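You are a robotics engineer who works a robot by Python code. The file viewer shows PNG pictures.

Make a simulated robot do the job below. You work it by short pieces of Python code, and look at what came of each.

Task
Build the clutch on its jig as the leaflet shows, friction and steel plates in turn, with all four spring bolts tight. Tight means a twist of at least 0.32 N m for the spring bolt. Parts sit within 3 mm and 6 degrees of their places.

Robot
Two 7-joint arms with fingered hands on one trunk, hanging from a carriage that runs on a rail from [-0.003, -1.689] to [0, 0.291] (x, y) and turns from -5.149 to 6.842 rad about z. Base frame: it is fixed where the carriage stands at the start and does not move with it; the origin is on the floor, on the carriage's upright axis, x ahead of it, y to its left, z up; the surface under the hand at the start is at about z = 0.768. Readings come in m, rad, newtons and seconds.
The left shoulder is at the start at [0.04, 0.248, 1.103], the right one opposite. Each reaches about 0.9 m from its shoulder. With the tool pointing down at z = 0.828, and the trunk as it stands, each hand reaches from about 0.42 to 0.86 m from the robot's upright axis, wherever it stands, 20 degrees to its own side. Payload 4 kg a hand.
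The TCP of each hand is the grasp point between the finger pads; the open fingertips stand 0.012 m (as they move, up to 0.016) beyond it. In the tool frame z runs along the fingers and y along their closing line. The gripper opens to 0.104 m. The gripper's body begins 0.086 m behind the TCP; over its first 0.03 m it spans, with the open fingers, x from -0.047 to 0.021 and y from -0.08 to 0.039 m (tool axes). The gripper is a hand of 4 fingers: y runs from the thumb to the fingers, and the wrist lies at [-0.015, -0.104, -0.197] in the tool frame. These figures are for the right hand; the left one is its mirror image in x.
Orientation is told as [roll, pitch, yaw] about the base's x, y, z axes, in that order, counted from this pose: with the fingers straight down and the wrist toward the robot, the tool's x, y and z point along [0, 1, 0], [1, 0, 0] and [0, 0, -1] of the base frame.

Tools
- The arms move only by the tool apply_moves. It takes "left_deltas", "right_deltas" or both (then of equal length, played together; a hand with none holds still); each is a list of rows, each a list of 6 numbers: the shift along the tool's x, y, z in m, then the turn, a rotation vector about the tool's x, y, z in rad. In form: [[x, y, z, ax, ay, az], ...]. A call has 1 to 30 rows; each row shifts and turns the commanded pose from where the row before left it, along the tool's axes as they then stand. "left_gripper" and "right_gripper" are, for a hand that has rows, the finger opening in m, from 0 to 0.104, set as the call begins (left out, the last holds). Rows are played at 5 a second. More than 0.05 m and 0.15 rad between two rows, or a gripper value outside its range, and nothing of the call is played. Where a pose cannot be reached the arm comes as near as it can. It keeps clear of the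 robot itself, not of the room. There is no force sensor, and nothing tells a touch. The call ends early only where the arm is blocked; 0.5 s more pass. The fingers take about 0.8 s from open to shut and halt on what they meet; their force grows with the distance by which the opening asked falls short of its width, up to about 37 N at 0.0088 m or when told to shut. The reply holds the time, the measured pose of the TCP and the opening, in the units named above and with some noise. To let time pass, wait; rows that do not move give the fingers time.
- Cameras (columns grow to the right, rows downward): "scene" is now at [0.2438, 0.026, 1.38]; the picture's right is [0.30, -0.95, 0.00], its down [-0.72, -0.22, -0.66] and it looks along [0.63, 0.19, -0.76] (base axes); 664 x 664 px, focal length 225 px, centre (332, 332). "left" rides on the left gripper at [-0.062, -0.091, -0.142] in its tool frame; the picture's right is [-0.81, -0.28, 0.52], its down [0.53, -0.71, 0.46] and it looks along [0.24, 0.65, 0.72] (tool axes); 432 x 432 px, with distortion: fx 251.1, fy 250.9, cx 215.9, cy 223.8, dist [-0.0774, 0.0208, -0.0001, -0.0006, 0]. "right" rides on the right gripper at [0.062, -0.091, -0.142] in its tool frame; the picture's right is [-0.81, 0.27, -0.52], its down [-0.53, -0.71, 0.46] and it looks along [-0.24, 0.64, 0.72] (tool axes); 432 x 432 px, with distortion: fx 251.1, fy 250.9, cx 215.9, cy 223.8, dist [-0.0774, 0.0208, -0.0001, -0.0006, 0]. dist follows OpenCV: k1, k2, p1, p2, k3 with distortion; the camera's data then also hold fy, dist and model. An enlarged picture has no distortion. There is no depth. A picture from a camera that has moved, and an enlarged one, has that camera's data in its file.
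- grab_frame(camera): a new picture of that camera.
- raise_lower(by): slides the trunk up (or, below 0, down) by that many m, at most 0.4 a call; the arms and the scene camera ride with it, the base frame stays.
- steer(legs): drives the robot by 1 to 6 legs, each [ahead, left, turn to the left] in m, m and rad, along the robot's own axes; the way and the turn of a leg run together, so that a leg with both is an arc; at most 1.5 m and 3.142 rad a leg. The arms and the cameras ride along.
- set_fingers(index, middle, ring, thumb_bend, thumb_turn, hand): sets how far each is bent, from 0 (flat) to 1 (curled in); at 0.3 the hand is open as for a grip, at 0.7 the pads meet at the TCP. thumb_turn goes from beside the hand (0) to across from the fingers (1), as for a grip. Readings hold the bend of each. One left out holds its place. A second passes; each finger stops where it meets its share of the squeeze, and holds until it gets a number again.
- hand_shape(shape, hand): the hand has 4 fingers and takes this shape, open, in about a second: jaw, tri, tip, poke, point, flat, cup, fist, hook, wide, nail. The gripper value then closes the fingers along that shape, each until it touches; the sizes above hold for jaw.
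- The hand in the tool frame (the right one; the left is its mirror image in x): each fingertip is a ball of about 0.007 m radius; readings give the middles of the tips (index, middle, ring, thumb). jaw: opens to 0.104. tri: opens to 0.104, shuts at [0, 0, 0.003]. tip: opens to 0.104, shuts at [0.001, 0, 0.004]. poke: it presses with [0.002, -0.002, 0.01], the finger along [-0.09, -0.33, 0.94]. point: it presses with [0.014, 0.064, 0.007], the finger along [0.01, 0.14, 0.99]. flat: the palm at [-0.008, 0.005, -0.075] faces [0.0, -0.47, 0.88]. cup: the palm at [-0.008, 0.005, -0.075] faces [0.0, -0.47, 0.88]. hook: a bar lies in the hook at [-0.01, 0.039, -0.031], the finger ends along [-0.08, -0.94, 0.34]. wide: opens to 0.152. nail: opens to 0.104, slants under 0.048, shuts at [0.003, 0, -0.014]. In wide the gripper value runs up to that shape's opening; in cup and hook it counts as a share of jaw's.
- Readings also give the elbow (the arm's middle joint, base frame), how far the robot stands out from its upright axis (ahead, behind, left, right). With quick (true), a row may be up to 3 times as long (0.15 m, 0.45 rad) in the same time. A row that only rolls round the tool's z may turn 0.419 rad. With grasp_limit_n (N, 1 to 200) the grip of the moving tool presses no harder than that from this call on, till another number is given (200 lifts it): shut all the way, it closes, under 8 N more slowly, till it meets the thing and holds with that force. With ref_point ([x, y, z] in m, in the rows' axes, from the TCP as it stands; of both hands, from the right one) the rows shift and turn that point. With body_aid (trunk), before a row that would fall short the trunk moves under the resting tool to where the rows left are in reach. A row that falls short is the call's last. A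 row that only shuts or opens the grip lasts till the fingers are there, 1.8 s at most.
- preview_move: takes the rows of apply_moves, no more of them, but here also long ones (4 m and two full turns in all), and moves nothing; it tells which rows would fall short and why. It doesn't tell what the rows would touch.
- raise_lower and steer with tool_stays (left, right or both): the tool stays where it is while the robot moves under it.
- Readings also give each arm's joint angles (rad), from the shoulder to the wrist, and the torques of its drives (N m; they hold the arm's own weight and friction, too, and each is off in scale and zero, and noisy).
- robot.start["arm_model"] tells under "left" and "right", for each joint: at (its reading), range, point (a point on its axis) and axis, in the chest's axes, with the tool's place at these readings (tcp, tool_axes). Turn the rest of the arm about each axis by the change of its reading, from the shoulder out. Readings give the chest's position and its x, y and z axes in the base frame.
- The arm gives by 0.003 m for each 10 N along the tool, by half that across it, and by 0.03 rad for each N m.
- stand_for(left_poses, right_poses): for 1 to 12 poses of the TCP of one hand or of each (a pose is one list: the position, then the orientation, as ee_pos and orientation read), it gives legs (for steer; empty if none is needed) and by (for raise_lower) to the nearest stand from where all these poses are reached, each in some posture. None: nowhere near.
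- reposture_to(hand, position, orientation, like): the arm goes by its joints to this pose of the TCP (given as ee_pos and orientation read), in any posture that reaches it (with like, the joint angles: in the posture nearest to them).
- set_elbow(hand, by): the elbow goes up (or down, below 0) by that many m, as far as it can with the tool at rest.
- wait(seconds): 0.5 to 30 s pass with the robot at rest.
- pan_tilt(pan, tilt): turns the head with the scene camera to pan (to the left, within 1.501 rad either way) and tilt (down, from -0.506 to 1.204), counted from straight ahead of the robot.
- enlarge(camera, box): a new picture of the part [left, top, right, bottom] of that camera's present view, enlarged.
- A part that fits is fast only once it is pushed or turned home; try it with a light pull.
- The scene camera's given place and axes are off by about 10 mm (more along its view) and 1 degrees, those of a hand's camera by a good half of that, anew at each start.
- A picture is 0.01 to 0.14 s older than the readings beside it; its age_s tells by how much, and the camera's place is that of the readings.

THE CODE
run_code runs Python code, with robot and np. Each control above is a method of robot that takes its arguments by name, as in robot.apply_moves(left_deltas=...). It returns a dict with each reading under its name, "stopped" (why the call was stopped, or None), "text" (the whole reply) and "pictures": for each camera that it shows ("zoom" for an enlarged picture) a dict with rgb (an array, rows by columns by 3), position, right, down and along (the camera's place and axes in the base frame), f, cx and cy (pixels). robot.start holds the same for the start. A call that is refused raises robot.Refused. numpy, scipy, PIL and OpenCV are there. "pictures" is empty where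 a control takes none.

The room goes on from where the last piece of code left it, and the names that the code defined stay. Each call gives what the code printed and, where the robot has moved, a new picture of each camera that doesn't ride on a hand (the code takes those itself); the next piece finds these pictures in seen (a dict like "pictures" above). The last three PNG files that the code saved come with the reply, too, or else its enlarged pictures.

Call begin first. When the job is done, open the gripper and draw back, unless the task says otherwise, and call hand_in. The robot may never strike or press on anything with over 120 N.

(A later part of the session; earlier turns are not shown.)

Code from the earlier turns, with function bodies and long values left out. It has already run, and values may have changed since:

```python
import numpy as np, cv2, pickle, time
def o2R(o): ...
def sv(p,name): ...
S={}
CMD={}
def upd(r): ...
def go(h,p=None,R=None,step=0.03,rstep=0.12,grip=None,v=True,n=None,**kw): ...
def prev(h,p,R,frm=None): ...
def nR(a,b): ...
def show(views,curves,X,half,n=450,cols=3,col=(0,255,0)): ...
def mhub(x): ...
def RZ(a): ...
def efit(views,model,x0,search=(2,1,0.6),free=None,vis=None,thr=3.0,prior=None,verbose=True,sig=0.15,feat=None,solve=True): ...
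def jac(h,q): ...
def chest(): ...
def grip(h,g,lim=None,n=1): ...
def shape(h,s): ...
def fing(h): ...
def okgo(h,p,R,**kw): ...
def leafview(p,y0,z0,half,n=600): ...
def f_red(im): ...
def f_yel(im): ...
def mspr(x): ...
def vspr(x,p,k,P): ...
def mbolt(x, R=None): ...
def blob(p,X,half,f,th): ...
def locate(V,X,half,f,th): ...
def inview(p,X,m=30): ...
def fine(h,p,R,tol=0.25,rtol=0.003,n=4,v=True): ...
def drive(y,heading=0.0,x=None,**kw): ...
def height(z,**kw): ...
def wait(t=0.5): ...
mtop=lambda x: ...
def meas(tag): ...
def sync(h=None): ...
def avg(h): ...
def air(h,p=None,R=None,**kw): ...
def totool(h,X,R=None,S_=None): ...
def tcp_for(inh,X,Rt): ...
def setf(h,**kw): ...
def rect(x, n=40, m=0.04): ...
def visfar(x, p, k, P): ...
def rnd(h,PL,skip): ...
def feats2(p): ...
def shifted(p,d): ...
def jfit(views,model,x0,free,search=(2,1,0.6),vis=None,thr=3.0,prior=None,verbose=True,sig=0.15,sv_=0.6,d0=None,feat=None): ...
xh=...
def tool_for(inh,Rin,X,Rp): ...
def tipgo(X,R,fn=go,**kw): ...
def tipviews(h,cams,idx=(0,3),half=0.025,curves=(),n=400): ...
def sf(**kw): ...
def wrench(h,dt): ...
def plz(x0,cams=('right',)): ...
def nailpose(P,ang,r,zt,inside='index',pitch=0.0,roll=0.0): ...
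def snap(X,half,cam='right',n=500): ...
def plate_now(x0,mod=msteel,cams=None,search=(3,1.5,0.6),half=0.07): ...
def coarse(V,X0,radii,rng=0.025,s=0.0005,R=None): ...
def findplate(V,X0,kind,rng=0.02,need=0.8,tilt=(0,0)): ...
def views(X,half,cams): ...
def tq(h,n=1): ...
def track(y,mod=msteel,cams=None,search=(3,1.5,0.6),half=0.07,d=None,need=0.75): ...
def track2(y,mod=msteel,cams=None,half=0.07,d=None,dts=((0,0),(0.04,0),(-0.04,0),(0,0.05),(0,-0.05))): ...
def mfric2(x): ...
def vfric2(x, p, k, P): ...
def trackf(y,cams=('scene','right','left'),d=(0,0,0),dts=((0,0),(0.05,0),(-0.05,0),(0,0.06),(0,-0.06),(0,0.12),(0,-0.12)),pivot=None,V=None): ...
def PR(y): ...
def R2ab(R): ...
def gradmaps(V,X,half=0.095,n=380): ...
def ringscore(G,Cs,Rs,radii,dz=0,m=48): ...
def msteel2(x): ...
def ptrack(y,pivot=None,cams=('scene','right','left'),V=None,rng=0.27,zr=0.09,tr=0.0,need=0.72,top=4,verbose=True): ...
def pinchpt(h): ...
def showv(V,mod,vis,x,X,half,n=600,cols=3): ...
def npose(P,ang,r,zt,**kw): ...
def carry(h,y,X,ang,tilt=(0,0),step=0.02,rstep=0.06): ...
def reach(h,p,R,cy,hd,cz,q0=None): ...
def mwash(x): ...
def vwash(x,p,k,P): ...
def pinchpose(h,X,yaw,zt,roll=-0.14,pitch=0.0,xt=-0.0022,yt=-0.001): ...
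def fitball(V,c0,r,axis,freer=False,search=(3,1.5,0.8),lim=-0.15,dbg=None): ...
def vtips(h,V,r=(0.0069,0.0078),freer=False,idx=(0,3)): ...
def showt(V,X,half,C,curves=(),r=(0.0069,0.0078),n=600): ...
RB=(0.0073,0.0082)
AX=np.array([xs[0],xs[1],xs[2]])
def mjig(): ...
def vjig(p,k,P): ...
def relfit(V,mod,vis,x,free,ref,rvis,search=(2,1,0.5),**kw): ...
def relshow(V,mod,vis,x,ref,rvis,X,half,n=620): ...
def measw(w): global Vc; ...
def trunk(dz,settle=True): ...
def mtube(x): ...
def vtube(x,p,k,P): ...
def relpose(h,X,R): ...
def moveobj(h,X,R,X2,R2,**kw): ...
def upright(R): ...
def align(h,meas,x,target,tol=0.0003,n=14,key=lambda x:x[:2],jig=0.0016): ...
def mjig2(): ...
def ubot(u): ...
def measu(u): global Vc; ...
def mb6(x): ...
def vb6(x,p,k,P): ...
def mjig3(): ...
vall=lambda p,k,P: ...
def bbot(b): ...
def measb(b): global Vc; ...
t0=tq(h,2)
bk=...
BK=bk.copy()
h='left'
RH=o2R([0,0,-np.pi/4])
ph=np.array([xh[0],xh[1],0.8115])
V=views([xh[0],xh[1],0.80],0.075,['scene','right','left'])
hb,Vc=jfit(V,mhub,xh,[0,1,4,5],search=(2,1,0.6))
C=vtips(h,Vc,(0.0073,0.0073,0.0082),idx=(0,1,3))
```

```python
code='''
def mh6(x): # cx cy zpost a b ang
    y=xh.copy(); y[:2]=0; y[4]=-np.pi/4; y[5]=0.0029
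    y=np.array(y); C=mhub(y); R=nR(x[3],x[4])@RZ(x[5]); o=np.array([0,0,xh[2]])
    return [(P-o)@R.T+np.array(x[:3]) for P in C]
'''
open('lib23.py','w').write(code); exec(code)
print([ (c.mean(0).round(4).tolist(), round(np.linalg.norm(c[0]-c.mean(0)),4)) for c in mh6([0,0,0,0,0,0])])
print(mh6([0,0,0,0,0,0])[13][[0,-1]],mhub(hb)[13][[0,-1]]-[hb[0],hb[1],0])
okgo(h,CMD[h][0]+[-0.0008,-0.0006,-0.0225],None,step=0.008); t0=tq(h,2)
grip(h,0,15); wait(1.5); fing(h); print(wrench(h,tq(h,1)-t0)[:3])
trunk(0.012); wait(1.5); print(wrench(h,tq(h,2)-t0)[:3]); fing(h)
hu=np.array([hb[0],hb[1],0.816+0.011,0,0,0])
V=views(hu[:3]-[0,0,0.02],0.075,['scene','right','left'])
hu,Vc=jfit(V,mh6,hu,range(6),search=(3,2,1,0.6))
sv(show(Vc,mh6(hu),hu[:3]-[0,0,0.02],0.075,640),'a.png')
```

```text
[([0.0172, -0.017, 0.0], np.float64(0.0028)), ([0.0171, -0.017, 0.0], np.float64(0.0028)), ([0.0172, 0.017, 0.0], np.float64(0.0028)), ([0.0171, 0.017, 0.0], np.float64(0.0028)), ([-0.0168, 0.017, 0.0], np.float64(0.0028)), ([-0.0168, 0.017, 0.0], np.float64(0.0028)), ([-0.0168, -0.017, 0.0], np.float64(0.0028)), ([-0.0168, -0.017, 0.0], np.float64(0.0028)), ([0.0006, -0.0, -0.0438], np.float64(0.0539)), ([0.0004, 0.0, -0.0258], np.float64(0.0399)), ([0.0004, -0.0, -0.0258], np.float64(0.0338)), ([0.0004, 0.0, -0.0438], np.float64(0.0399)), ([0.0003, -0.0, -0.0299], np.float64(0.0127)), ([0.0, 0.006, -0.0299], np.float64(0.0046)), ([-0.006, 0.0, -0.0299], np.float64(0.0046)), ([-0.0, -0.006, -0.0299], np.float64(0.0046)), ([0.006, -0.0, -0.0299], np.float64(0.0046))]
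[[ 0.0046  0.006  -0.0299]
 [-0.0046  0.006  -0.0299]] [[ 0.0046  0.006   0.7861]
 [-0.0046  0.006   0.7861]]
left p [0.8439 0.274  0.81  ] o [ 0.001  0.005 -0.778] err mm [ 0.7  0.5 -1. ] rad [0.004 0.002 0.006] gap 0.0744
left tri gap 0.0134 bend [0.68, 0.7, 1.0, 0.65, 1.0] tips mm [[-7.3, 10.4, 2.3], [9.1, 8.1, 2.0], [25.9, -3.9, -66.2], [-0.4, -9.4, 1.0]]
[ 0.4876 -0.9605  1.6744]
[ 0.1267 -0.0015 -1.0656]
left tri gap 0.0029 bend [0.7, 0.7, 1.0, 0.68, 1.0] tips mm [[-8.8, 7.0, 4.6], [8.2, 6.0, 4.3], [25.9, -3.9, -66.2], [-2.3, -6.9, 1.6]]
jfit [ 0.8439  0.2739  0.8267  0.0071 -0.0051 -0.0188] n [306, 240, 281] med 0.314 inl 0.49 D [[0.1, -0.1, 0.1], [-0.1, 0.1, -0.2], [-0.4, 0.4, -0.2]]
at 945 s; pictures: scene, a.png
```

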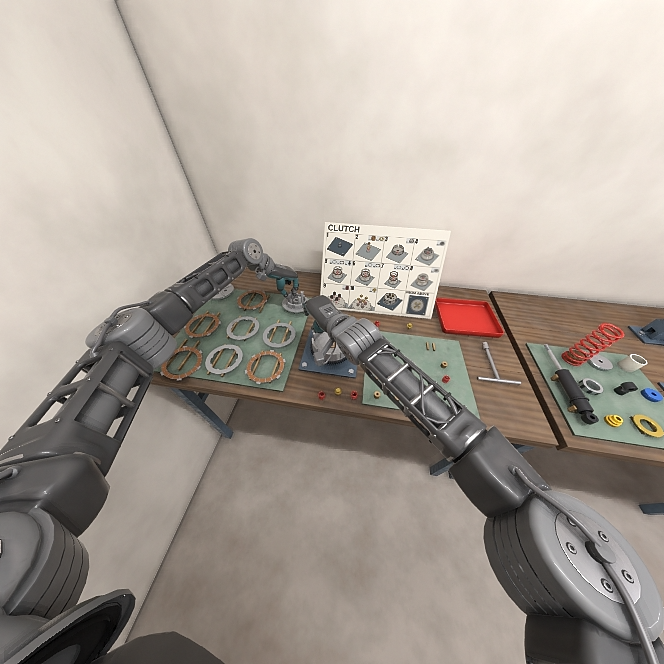

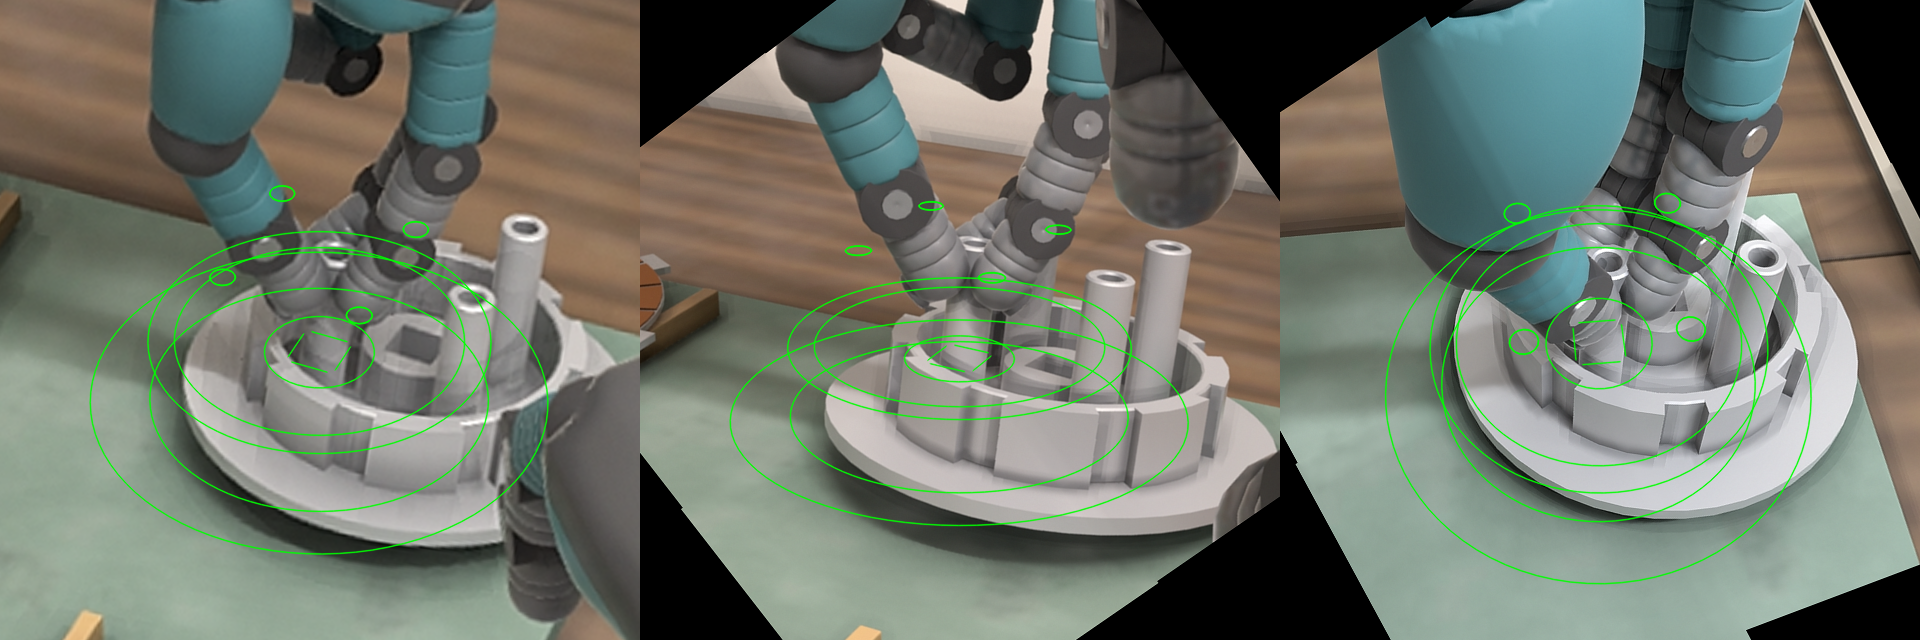

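```python
trunk(-0.011); print(wrench(h,tq(h,1)-t0)[:3])
grip(h,0.022,200); wait(); fing(h)
trunk(0.025); grip(h,0.075,200); wait()
V=views([0.855,0.262,0.80],0.085,['scene','right','left'])
c=coarse(V,[0.861,0.257,0.7722],[0.0545,0.0404],0.015); print(c)
best=None
for a in np.arange(-0.5,0.51,0.08):
    z=efit(V,mh6,np.array([c[0],c[1],0.816,0,0,a]),search=(2,1),free=[0,1,5],verbose=False)
    if best is None or efit.score>best[0]: best=(efit.score,z)
hu,Vc=jfit(V,mh6,best[1],range(6),search=(1.5,0.6))
sv(show(Vc,mh6(hu),hu[:3]-[0,0,0.02],0.085,640),'a.png')
```

```text
[-0.3955 -0.8294  2.3121]
left tri gap 0.0241 bend [0.61, 0.62, 0.95, 0.61, 1.0] tips mm [[-8.1, 17.8, 3.9], [9.1, 18.3, 3.9], [24.8, -6.9, -55.7], [0.9, -18.6, 3.4]]
[0.8628 0.2543 0.7722]
jfit [ 0.8633  0.2544  0.8156  0.0002  0.0003 -0.0156] n [468, 461, 519] med 0.090 inl 0.84 D [[0.0, -0.2, -0.1], [-0.8, 0.7, -0.1], [0.6, -0.0, 0.3]]
at 952 s; pictures: scene, a.png
```

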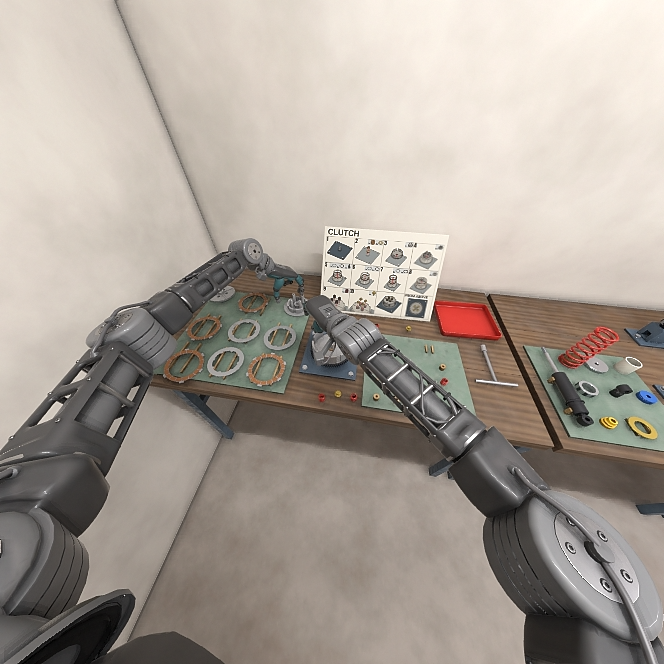

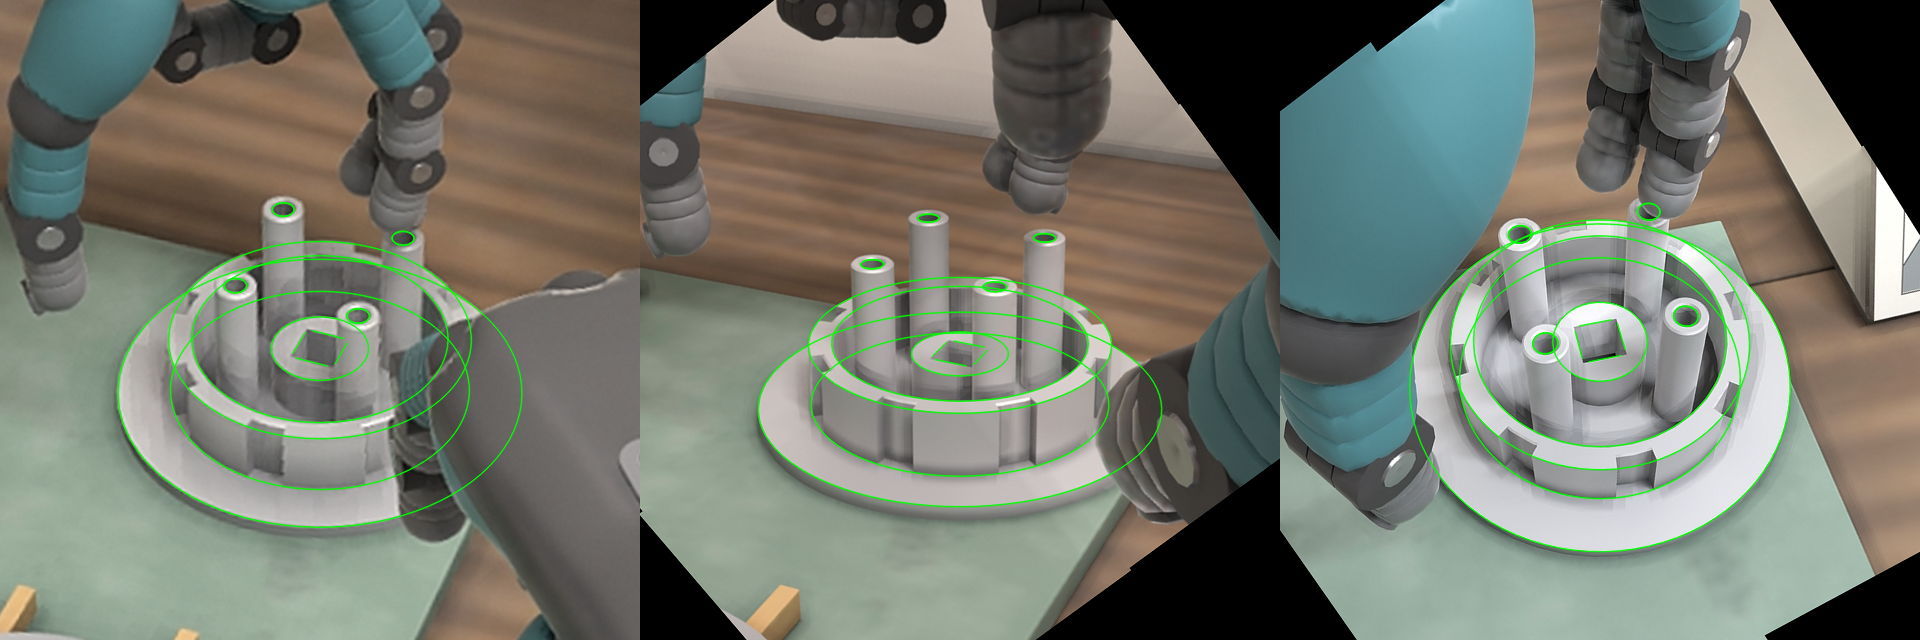

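```python
sync(); air(h,CMD[h][0]+[0,0,0.008],v=False); shape(h,'tip'); grip(h,0.07,200); wait(); fing(h)
trunk(-0.015)
RH=o2R([0,0,-np.pi/4+hu[5]]); ph=np.array([hu[0],hu[1],0.8115])
air(h,ph+[0,0,0.02],RH); air('right',[0.65,0.135,0.90],[0,-0.55,0.7]); wait()
def perp(C,X,R):
    m=(C[0]+C[-1])/2-X; return np.array([m@R[:,0],m@R[:,1],m[2]])*1000
for it in range(4):
    V=views([hu[0],hu[1],0.81],0.07,['scene','right','left'])
    hu,Vc=jfit(V,mh6,hu,[0,1,5],search=(1.5,0.6),verbose=False)
    C=vtips(h,Vc,RB); e=perp(C,hu[:3],RH); d=C[0]-C[1]; print('off',e,'yaw err',np.arctan2(d[1],d[0])+np.pi/4-hu[5])
    if abs(e[0]-0.3)<0.6 and abs(e[1])<1.5: break
    go(h,CMD[h][0]-RH[:,0]*(e[0]-0.3)/1000-RH[:,1]*e[1]/1000+[0,0,0.0015*(-1)**it],None,v=False); wait()
sv(showt(Vc,[hu[0],hu[1],0.81],0.07,C,[],RB,n=640),'a.png'); print(S['left_joint angles'])
```

```text
left tip gap 0.0679 bend [0.43, 0.93, 0.95, 0.43, 1.0] tips mm [[0.1, 41.3, 4.2], [8.6, -3.9, -47.8], [24.5, -6.7, -54.1], [0.1, -43.1, 2.7]]
left p [0.8628 0.2521 0.8324] o [-0.006 -0.001 -0.804] err mm [-0.5 -2.3  0.9] rad [-0.005  0.004 -0.003] gap 0.0679
right p [0.6506 0.1336 0.9006] o [ 0.002 -0.55   0.698] err mm [ 0.6 -1.4  0.6] rad [ 0.001  0.001 -0.001] gap 0.0299
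tip 0 [0.894  0.2222 0.8281] d tool mm [0.6 1.6 1.2] r 0.0073 inl 0.62
tip 3 [0.8341 0.2842 0.8295] d tool mm [ 0.5 -0.2  1.2] r 0.0082 inl 0.63
off [-0.3384  1.7405 13.1892] yaw err -0.0029555029283027633
tip 0 [0.8918 0.2254 0.8303] d tool mm [-0.3  2.7 -1.1] r 0.0073 inl 0.76
tip 3 [0.8329 0.2875 0.8304] d tool mm [0.4 1.4 0.3] r 0.0082 inl 0.69
off [ 0.6936 -1.9647 14.7078] yaw err -0.012253438048141623
tip 0 [0.8936 0.2233 0.8283] d tool mm [ 0.7  2.  -0.7] r 0.0073 inl 0.68
tip 3 [0.8335 0.2853 0.8295] d tool mm [ 0.4  0.1 -0.8] r 0.0082 inl 0.67
off [ 0.4051  0.5646 13.2629] yaw err -0.0012023096227849438
[1.314, 0.829, -1.091, 0.628, 1.639, -1.075, -0.698]
at 962 s; pictures: scene, a.png
```

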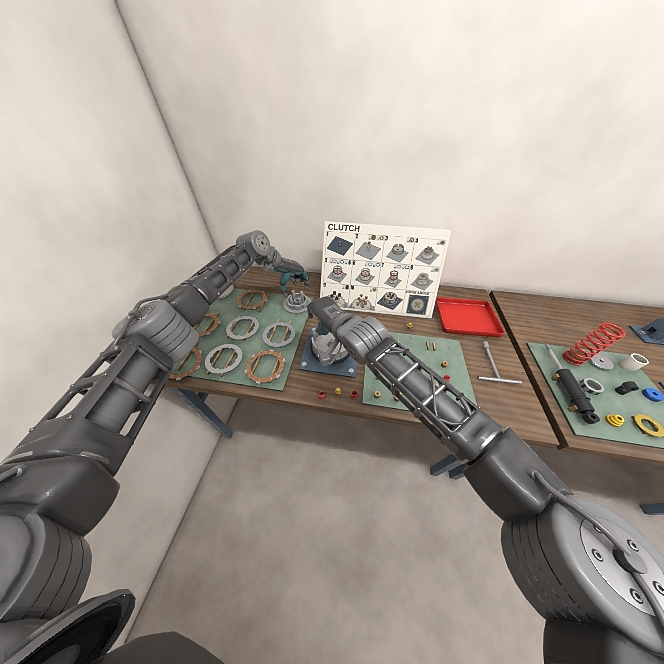

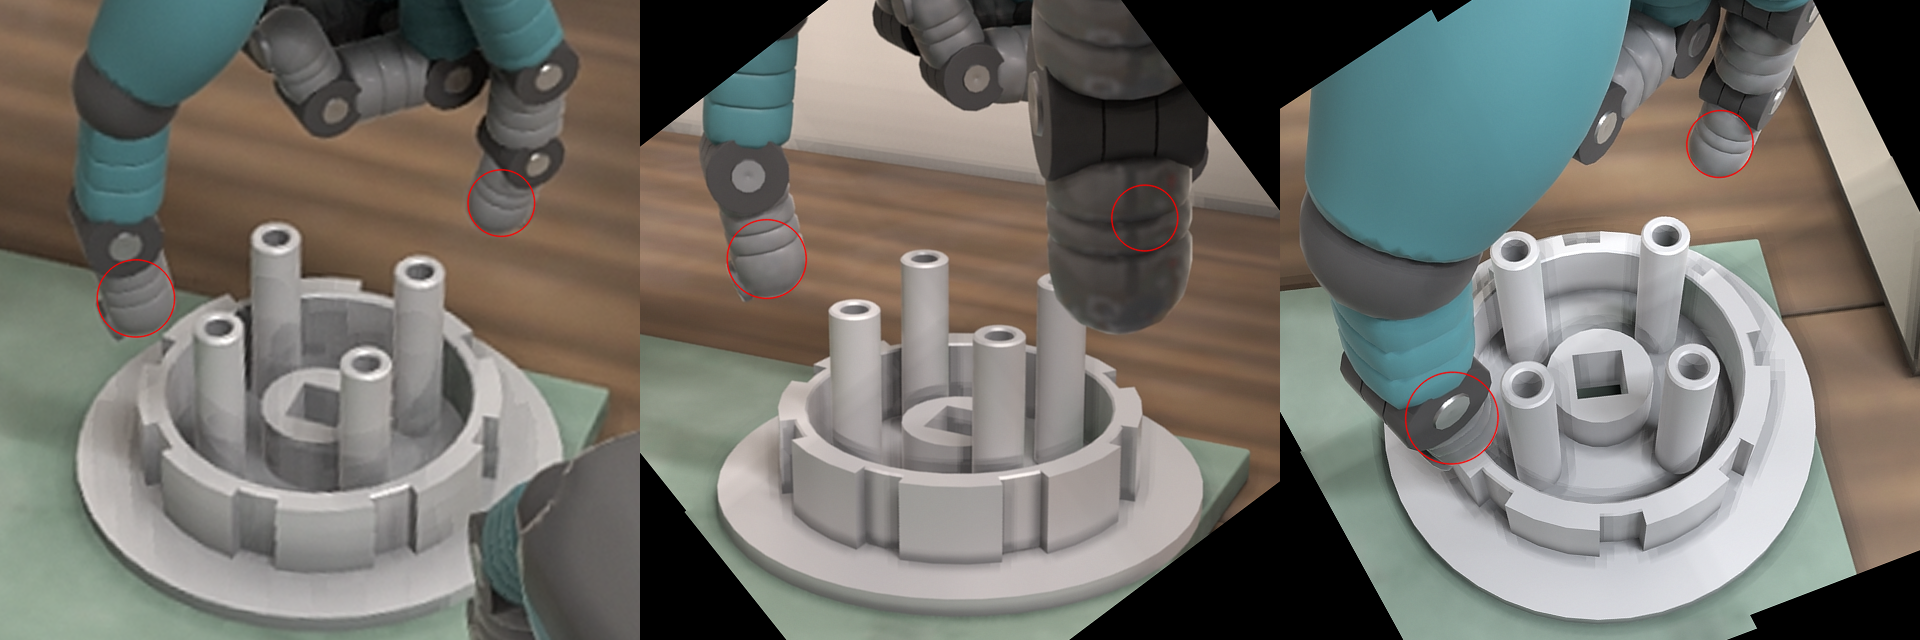

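```python
trunk(-0.0225); t0=tq(h,2)
grip(h,0.044,12); wait(1.5); fing(h); print(wrench(h,tq(h,1)-t0)[:3])
if S['left_finger_gap']>0.05:
    trunk(0.010); wait(1.5); print(wrench(h,tq(h,2)-t0)[:3]); fing(h); hu[2]+=0.009
V=views(hu[:3]-[0,0,0.02],0.075,['scene','right','left'])
hu,Vc=jfit(V,mh6,hu,range(6),search=(3,2,1,0.6))
sv(show(Vc,mh6(hu),hu[:3]-[0,0,0.02],0.075,640),'a.png')
```

```text
left tip gap 0.0514 bend [0.51, 1.0, 1.0, 0.49, 1.0] tips mm [[0.1, 31.5, 3.4], [8.3, -3.2, -58.2], [24.6, -5.0, -65.9], [-0.6, -36.2, 3.4]]
[-0.0261 -0.7954 -0.1441]
[0.1663 0.0903 0.1814]
left tip gap 0.0423 bend [0.53, 0.93, 0.95, 0.55, 1.0] tips mm [[-0.3, 29.3, 3.9], [9.7, -4.4, -47.4], [24.7, -6.7, -54.7], [0.5, -30.3, 3.6]]
jfit [ 0.863   0.2544  0.8249 -0.0134  0.0193  0.0151] n [391, 251, 267] med 0.305 inl 0.50 D [[0.2, -0.5, -0.1], [-0.5, 1.0, 0.5], [-0.2, 1.2, -0.3]]
at 971 s; pictures: scene, a.png
```

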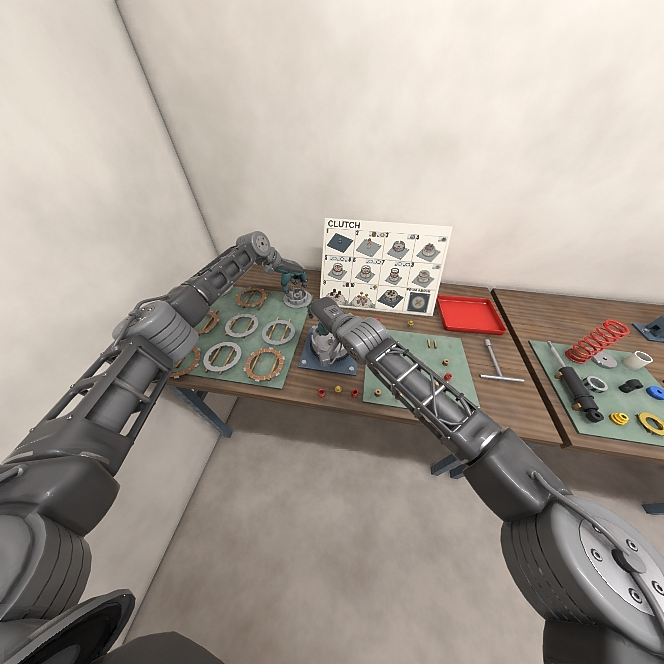

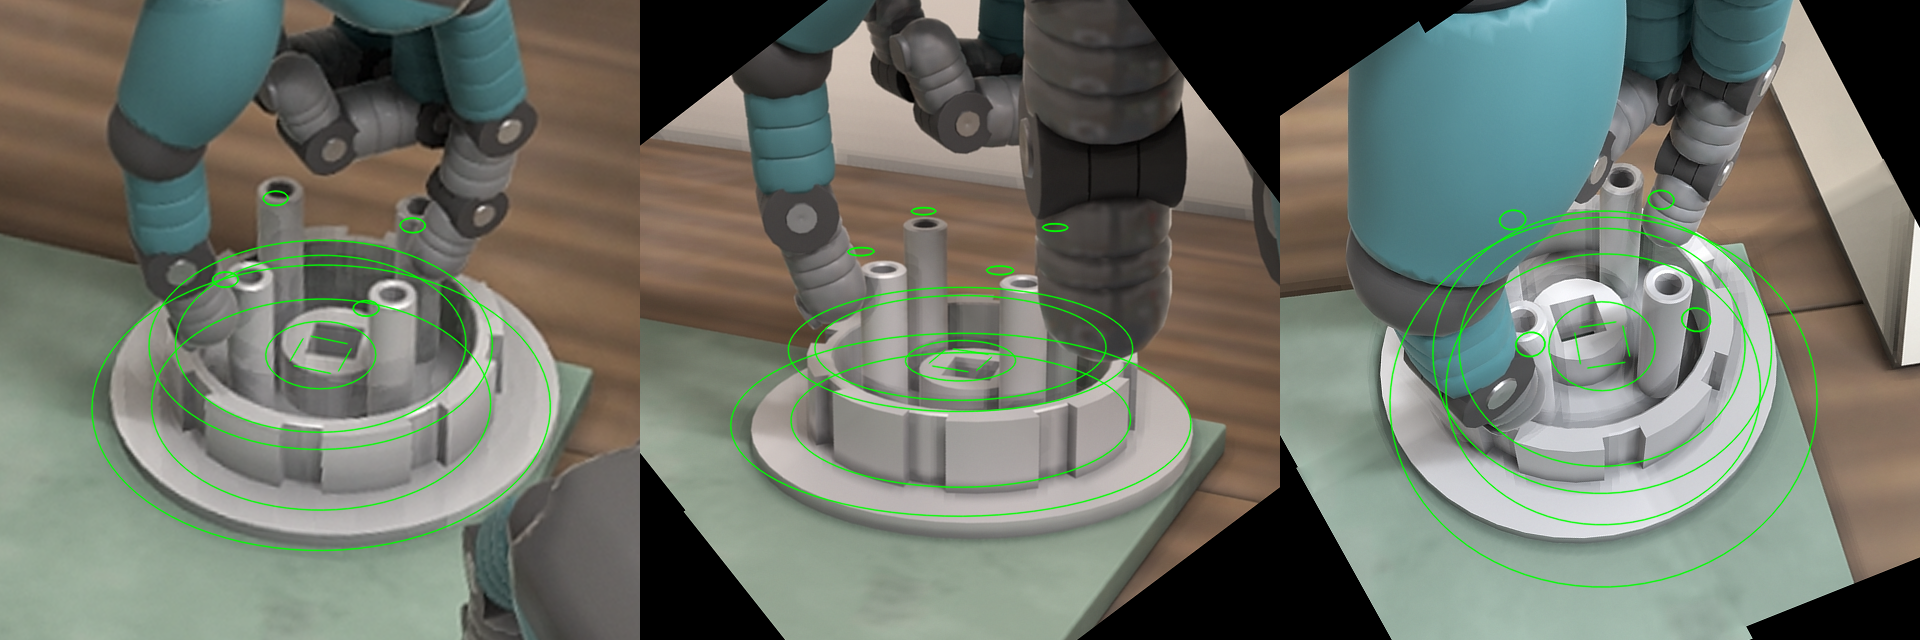

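```python
grip(h,0.056,200); trunk(0.025); sync(); shape(h,'tri'); grip(h,0.096,200); wait(); fing(h)
def findhub(V,c0,rng=0.015):
    c=coarse(V,[c0[0],c0[1],0.7722],[0.0545,0.0404],rng); best=None
    for a in np.arange(-0.75,0.76,0.1):
        z=efit(V,mh6,np.array([c[0],c[1],0.816,0,0,a]),search=(2.5,1),free=[0,1,5],verbose=False)
        if best is None or efit.score>best[0]: best=(efit.score,z)
    return jfit(V,mh6,best[1],range(6),search=(1.5,0.6))
V=views([0.868,0.26,0.80],0.08,['scene','right','left'])
hu,Vc=findhub(V,[0.87,0.26])
sv(show(Vc,mh6(hu),hu[:3]-[0,0,0.02],0.085,640),'a.png'); print(S['chest position'])
```

```text
left tri gap 0.0949 bend [0.33, 0.33, 0.95, 0.33, 0.98] tips mm [[-8.7, 55.6, 3.6], [9.4, 55.1, 4.2], [24.7, -6.7, -54.7], [-0.1, -55.5, 2.3]]
jfit [0.8786 0.2568 0.816  0.0008 0.0004 0.1434] n [527, 467, 428] med 0.093 inl 0.85 D [[-0.1, -0.1, -0.1], [-0.1, 1.2, -0.1], [0.4, -0.8, 0.3]]
[0.0003, 0.0809, 1.0926]
at 976 s; pictures: scene, a.png
```

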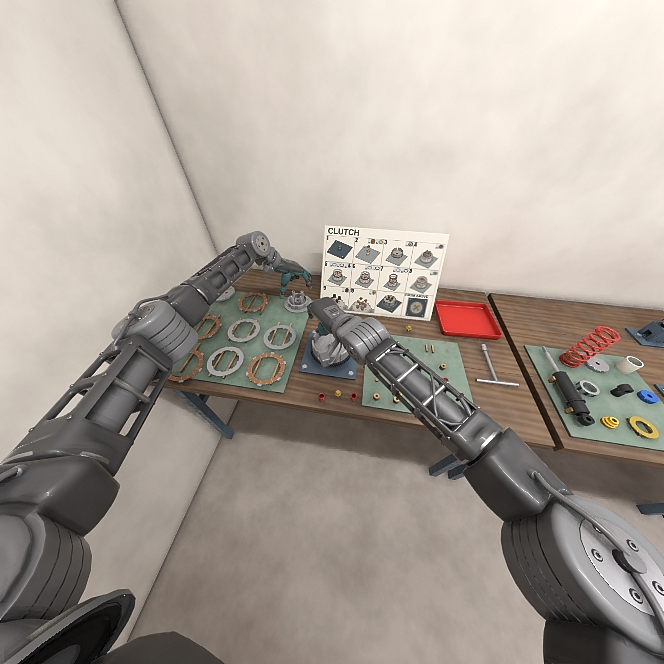

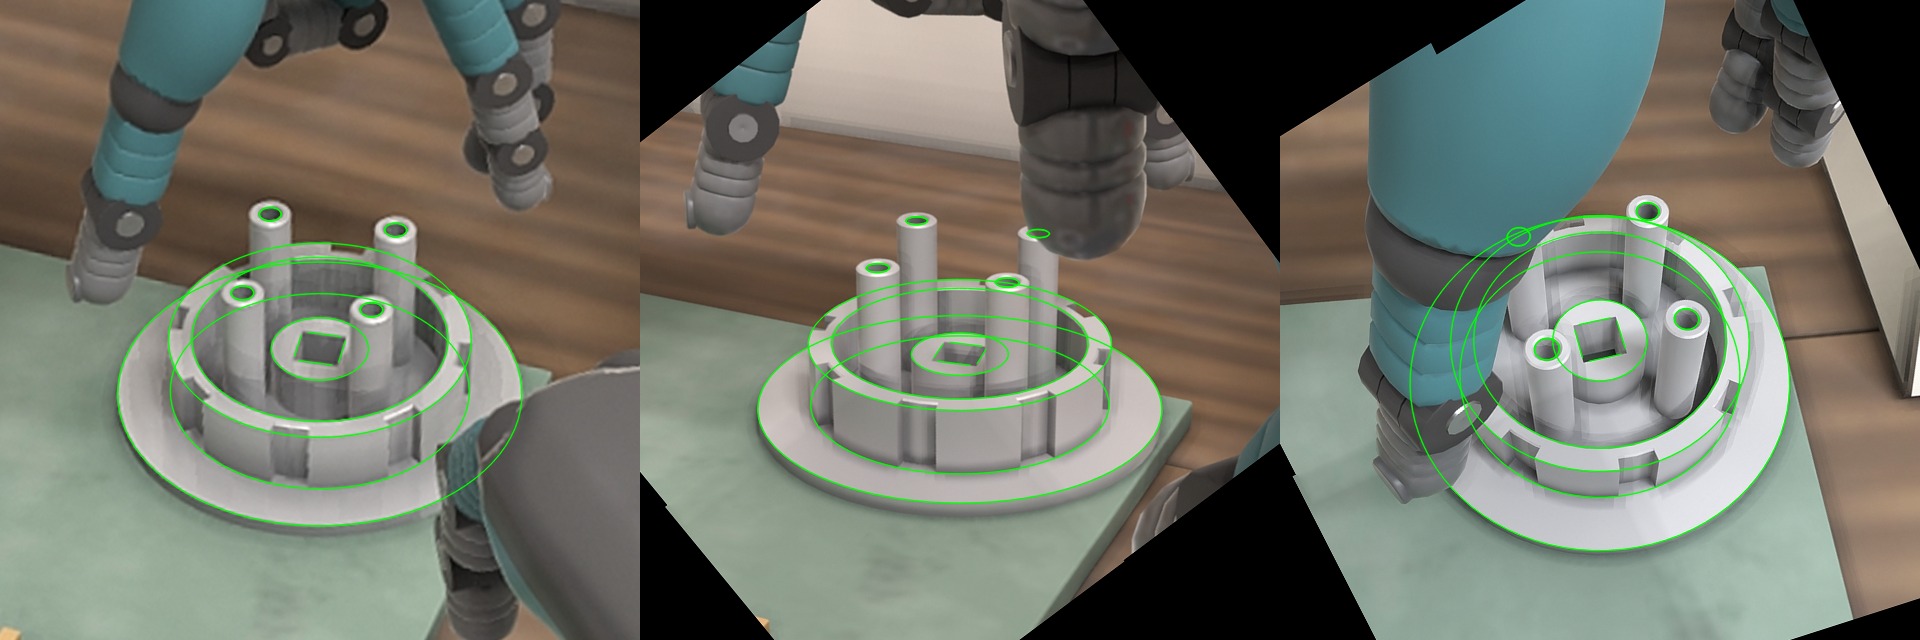

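```python
RH=o2R([0,0,hu[5]]); ph=np.array([hu[0],hu[1],0.7872])
air(h,[0.85,0.265,0.875],RH)
air('right',[0.68,0.09,0.93],[0,-0.55,0.8])
trunk(-0.03)
air(h,ph+[0,0,0.055],RH); air(h,ph+[0,0,0.02],RH); wait()
R3=(0.0073,0.0073,0.0082)
V=views([hu[0],hu[1],0.80],0.075,['scene','right','left'])
hu,Vc=jfit(V,mh6,hu,[0,1,5],search=(1.5,0.6))
C=vtips(h,Vc,R3,idx=(0,1,3)); print(((C-hu[:3])@RZ(hu[5])*1000).round(1))
sv(showt(Vc,[hu[0],hu[1],0.80],0.08,C,[],R3,n=640),'a.png'); print(S['left_joint angles'],S['left_elbow'])
```

```text
left p [0.8492 0.2649 0.875 ] o [-0.004 -0.008  0.147] err mm [-0.8 -0.1 -0. ] rad [-0.003 -0.008  0.004] gap 0.0949
right p [0.6813 0.0894 0.9292] o [ 0.001 -0.547  0.796] err mm [ 1.3 -0.6 -0.8] rad [-0.002  0.003 -0.003] gap 0.0299
left p [0.8799 0.2556 0.8441] o [ 0.005 -0.004  0.143] err mm [ 1.3 -1.2  1.9] rad [ 0.006 -0.003 -0.   ] gap 0.0949
left p [0.8786 0.2572 0.8058] o [-0.003 -0.001  0.142] err mm [-0.   0.4 -1.4] rad [-0.003 -0.001 -0.001] gap 0.0949
jfit [0.8792 0.257  0.1443] n [442, 422, 358] med 0.084 inl 0.82 D [[0.2, -0.0, 0.1], [-0.6, 0.2, -0.4], [-0.0, 0.0, -0.6]]
tip 0 [0.9359 0.2567 0.8029] d tool mm [ 0.2  1.2 -0.9] r 0.0073 inl 0.81
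tip 1 [0.9328 0.2735 0.803 ] d tool mm [-0.9  1.  -1.7] r 0.0073 inl 0.72
tip 3 [0.8232 0.2492 0.8036] d tool mm [ 0.2 -0.4 -0.5] r 0.0082 inl 0.47
[[ 56.1  -8.4 -13.1]
 [ 55.4   8.6 -13. ]
 [-56.6   0.4 -12.5]]
[1.318, 0.871, -1.272, 0.932, 0.958, -1.047, 0.749] [0.4471, 0.395, 1.0151]
at 983 s; pictures: scene, a.png
```

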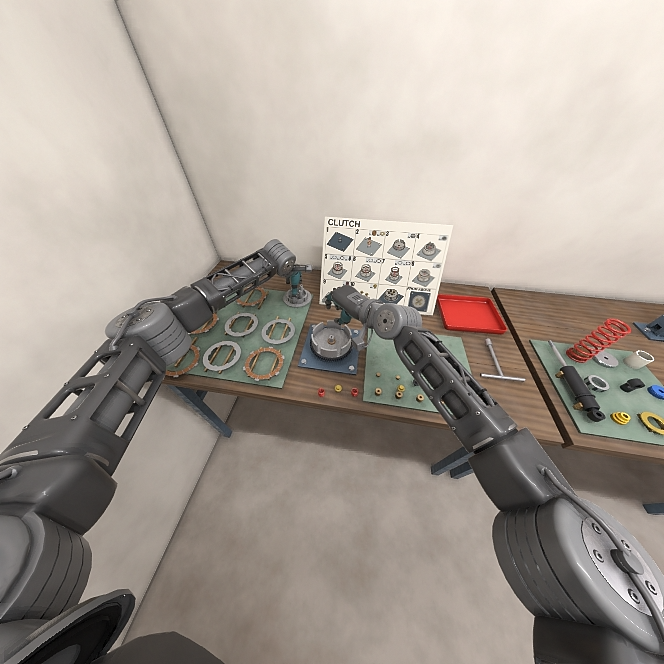

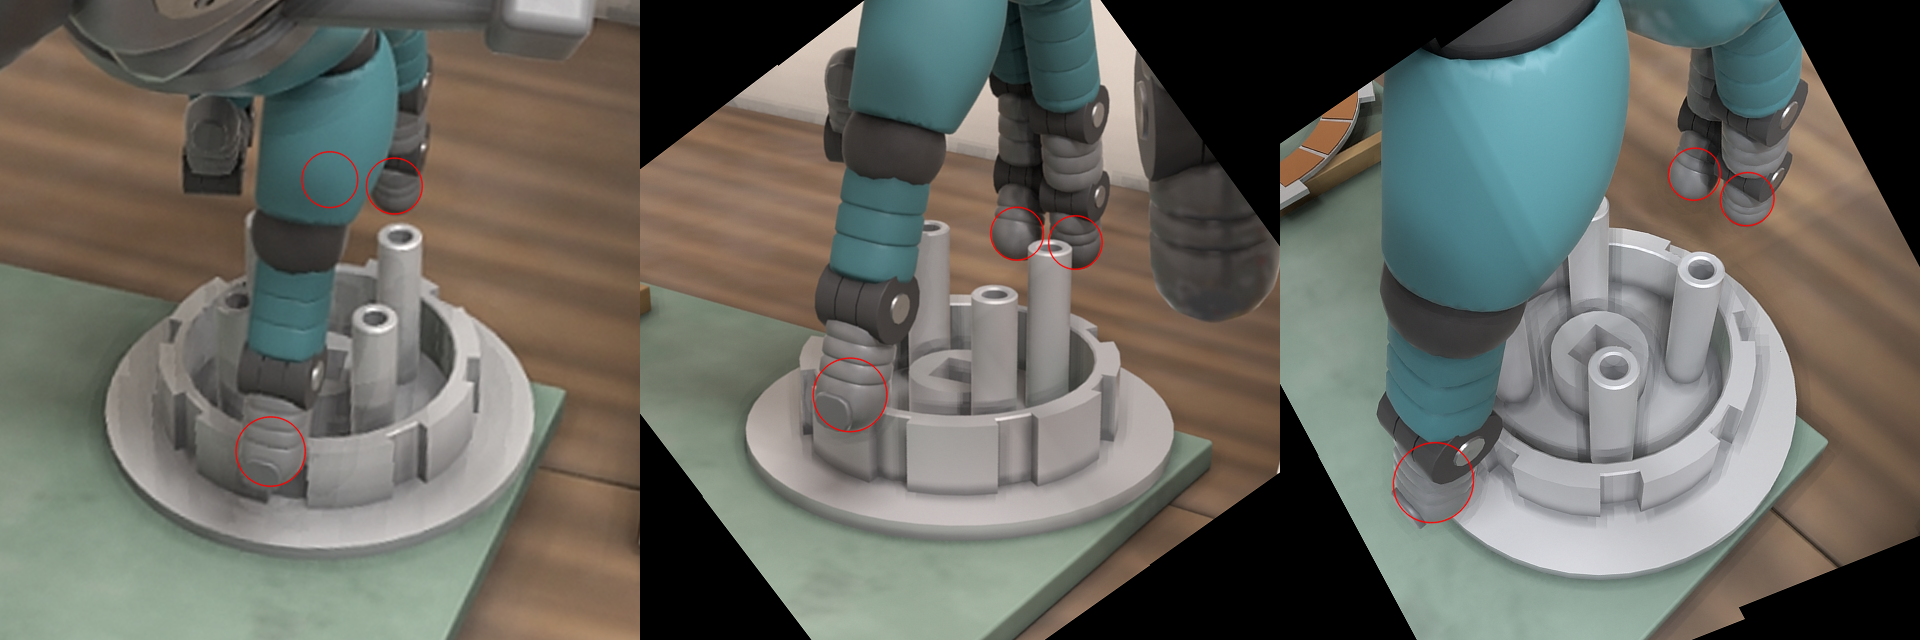

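```python
t0=tq(h,2); trunk(-0.0183); print(wrench(h,tq(h,1)-t0)[:3])
grip(h,0.062,15); wait(1.5); fing(h); print(wrench(h,tq(h,1)-t0)[:3])
if S['left_finger_gap']>0.068:
    trunk(0.010); wait(2); print(wrench(h,tq(h,2)-t0)[:3]); fing(h); hu[2]+=0.0085
V=views(hu[:3]-[0,0,0.02],0.075,['scene','right','left'])
hu,Vc=jfit(V,mh6,hu,range(6),search=(3,2,1,0.6))
sv(show(Vc,mh6(hu),hu[:3]-[0,0,0.02],0.075,640),'a.png')
```

```text
[0.1866 0.2533 0.6768]
left tri gap 0.0754 bend [0.42, 0.42, 1.0, 0.41, 0.99] tips mm [[-9.3, 42.6, 4.2], [9.7, 43.2, 4.1], [25.4, -4.6, -65.0], [-0.4, -42.7, 4.2]]
[ 0.4747 -0.1844 -0.0795]
[-0.3345  0.3973 -1.308 ]
left tri gap 0.0754 bend [0.42, 0.42, 1.0, 0.41, 0.99] tips mm [[-9.3, 42.6, 4.2], [9.7, 43.2, 4.1], [25.4, -4.6, -65.0], [-0.4, -42.7, 4.2]]
jfit [0.8771 0.2562 0.8259 0.0042 0.0002 0.1477] n [451, 390, 344] med 0.082 inl 0.79 D [[0.1, -0.3, 0.1], [-0.5, 0.9, -0.6], [0.1, 0.3, 0.1]]
at 993 s; pictures: scene, a.png
```

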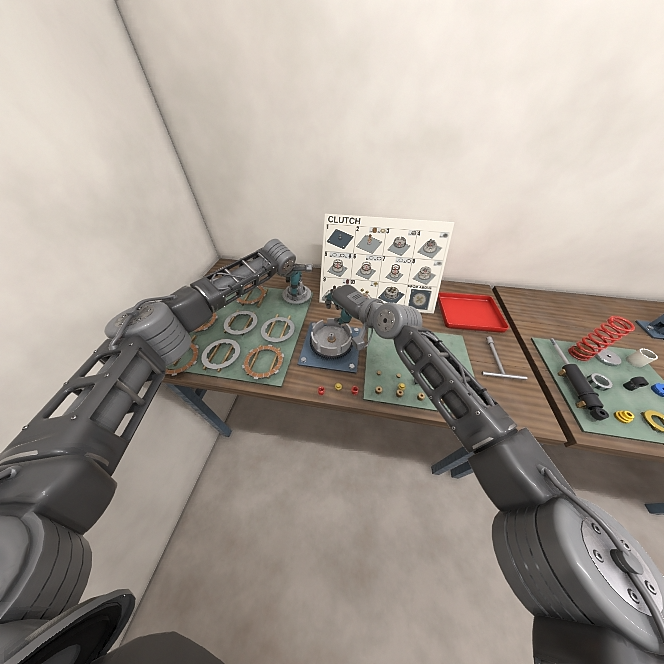

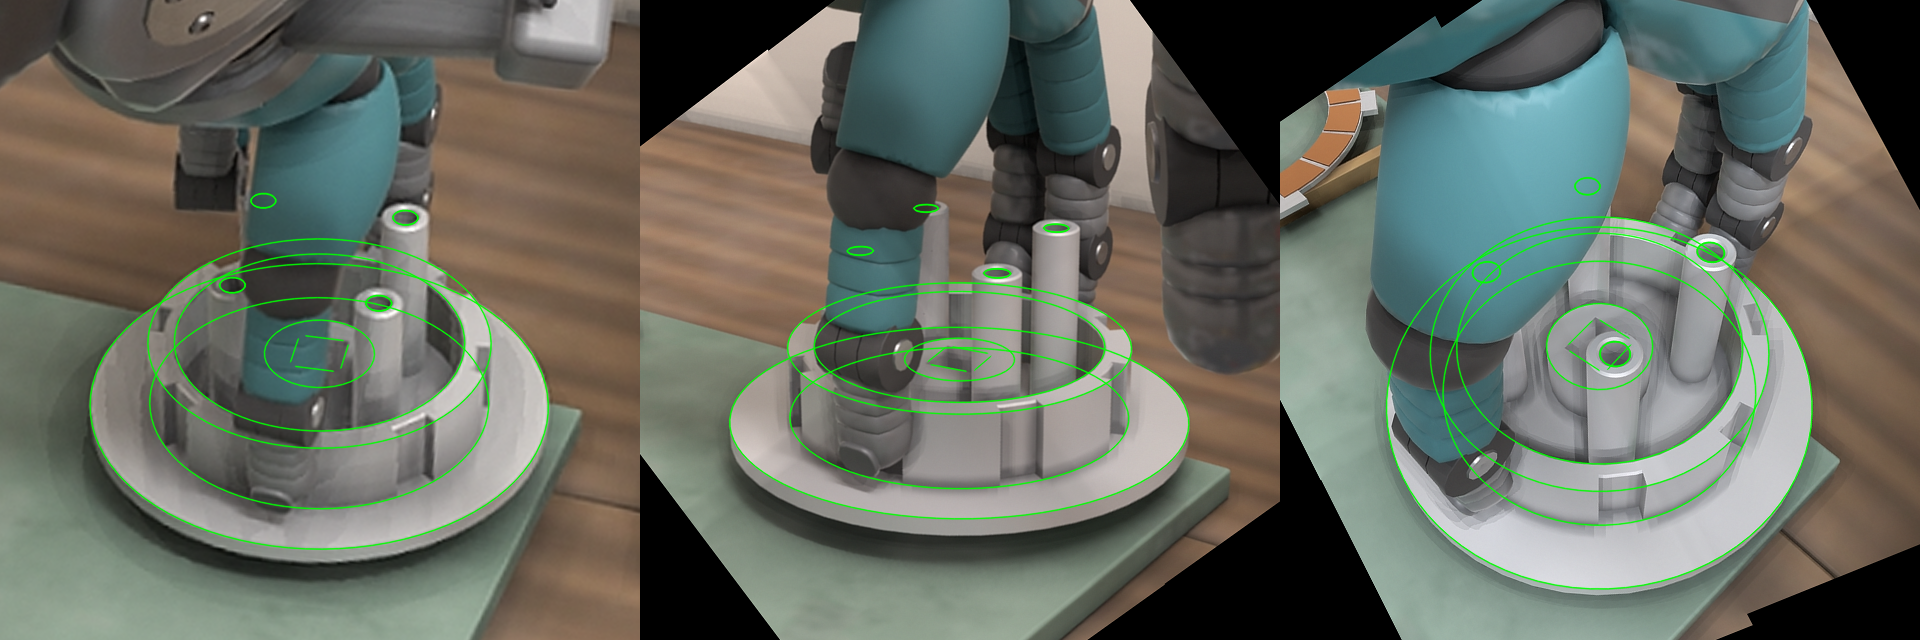

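```python
air('right',[0.60,-0.03,0.905],[0,-0.3,0.9])
sync(h)
moveobj(h,hu[:3],PR(hu),[0.86,0.258,0.885],RZ(hu[5]),step=0.015); hu[:5]=[0.86,0.258,0.885,0,0]
moveobj(h,hu[:3],PR(hu),[0.74,0.22,0.888],RZ(-0.6),step=0.02); hu[:]=[0.74,0.22,0.888,0,0,-0.6]
T=np.array([AX[0],AX[1],0.882])
moveobj(h,hu[:3],PR(hu),T,RZ(-np.pi/2),step=0.02); hu[:]=[*T,0,0,0]; wait(1.0); fing(h)
RB6=mb6(BK)[1:]
def hbot(b): return (b[:3]-nR(b[3],b[4])[:,2]*0.048)[:2]
def meash(b,ref=None):
    global Vc
    V=views([AX[0],AX[1],0.835],0.07,['scene','left','right'])
    b,Vc=relfit(V,mh6,None,b,range(6),RB6 if ref is None else ref,vall,verbose=False); print('bottom off mm',((hbot(b)-AX[:2])*1000).round(2),'post %.4f'%b[2],'tilt',b[3:5].round(3),'ang %.2f'%np.degrees(b[5]),'inl %.2f'%jfit.inl); return b
hu=meash(hu); print(jfit.D*1000)
sv(relshow(Vc,mh6,None,hu,RB6,vall,[AX[0],AX[1],0.84],0.08),'a.png'); print(S['left_joint angles'],S['left_elbow'])
```

```text
right p [ 0.599  -0.0315  0.9049] o [ 0.002 -0.3    0.902] err mm [-1.  -1.5 -0.1] rad [0.001 0.001 0.003] gap 0.0299
left p [0.8607 0.2597 0.8561] o [-0.003 -0.001  0.142] err mm [-0.9  1.7 -0.1] rad [ 0.004  0.001 -0.   ] gap 0.0749
left p [0.7391 0.2186 0.8602] o [-0.001  0.004 -0.606] err mm [-2.1 -0.3  1. ] rad [ 0.008  0.001 -0.   ] gap 0.0747
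left p [0.6648 0.0876 0.8534] o [-0.014  0.001 -1.577] err mm [-0.5  0.1  0.2] rad [ 0.003  0.007 -0.   ] gap 0.0743
left tri gap 0.0742 bend [0.42, 0.42, 1.0, 0.42, 0.99] tips mm [[-9.3, 42.6, 4.2], [9.7, 43.2, 4.1], [24.5, -3.9, -65.7], [-0.6, -42.7, 3.1]]
bottom off mm [-0.88 -1.29] post 0.8804 tilt [0.009 0.025] ang -0.02 inl 0.88
[[ 0.0554 -0.1048  0.1212]
 [-0.204  -0.8792  0.7836]
 [-0.4368  0.6246 -0.6221]]
[1.239, 0.99, -1.117, 1.447, 1.812, -1.244, -0.763] [0.4297, 0.434, 1.0069]
at 1002 s; pictures: scene, a.png
```

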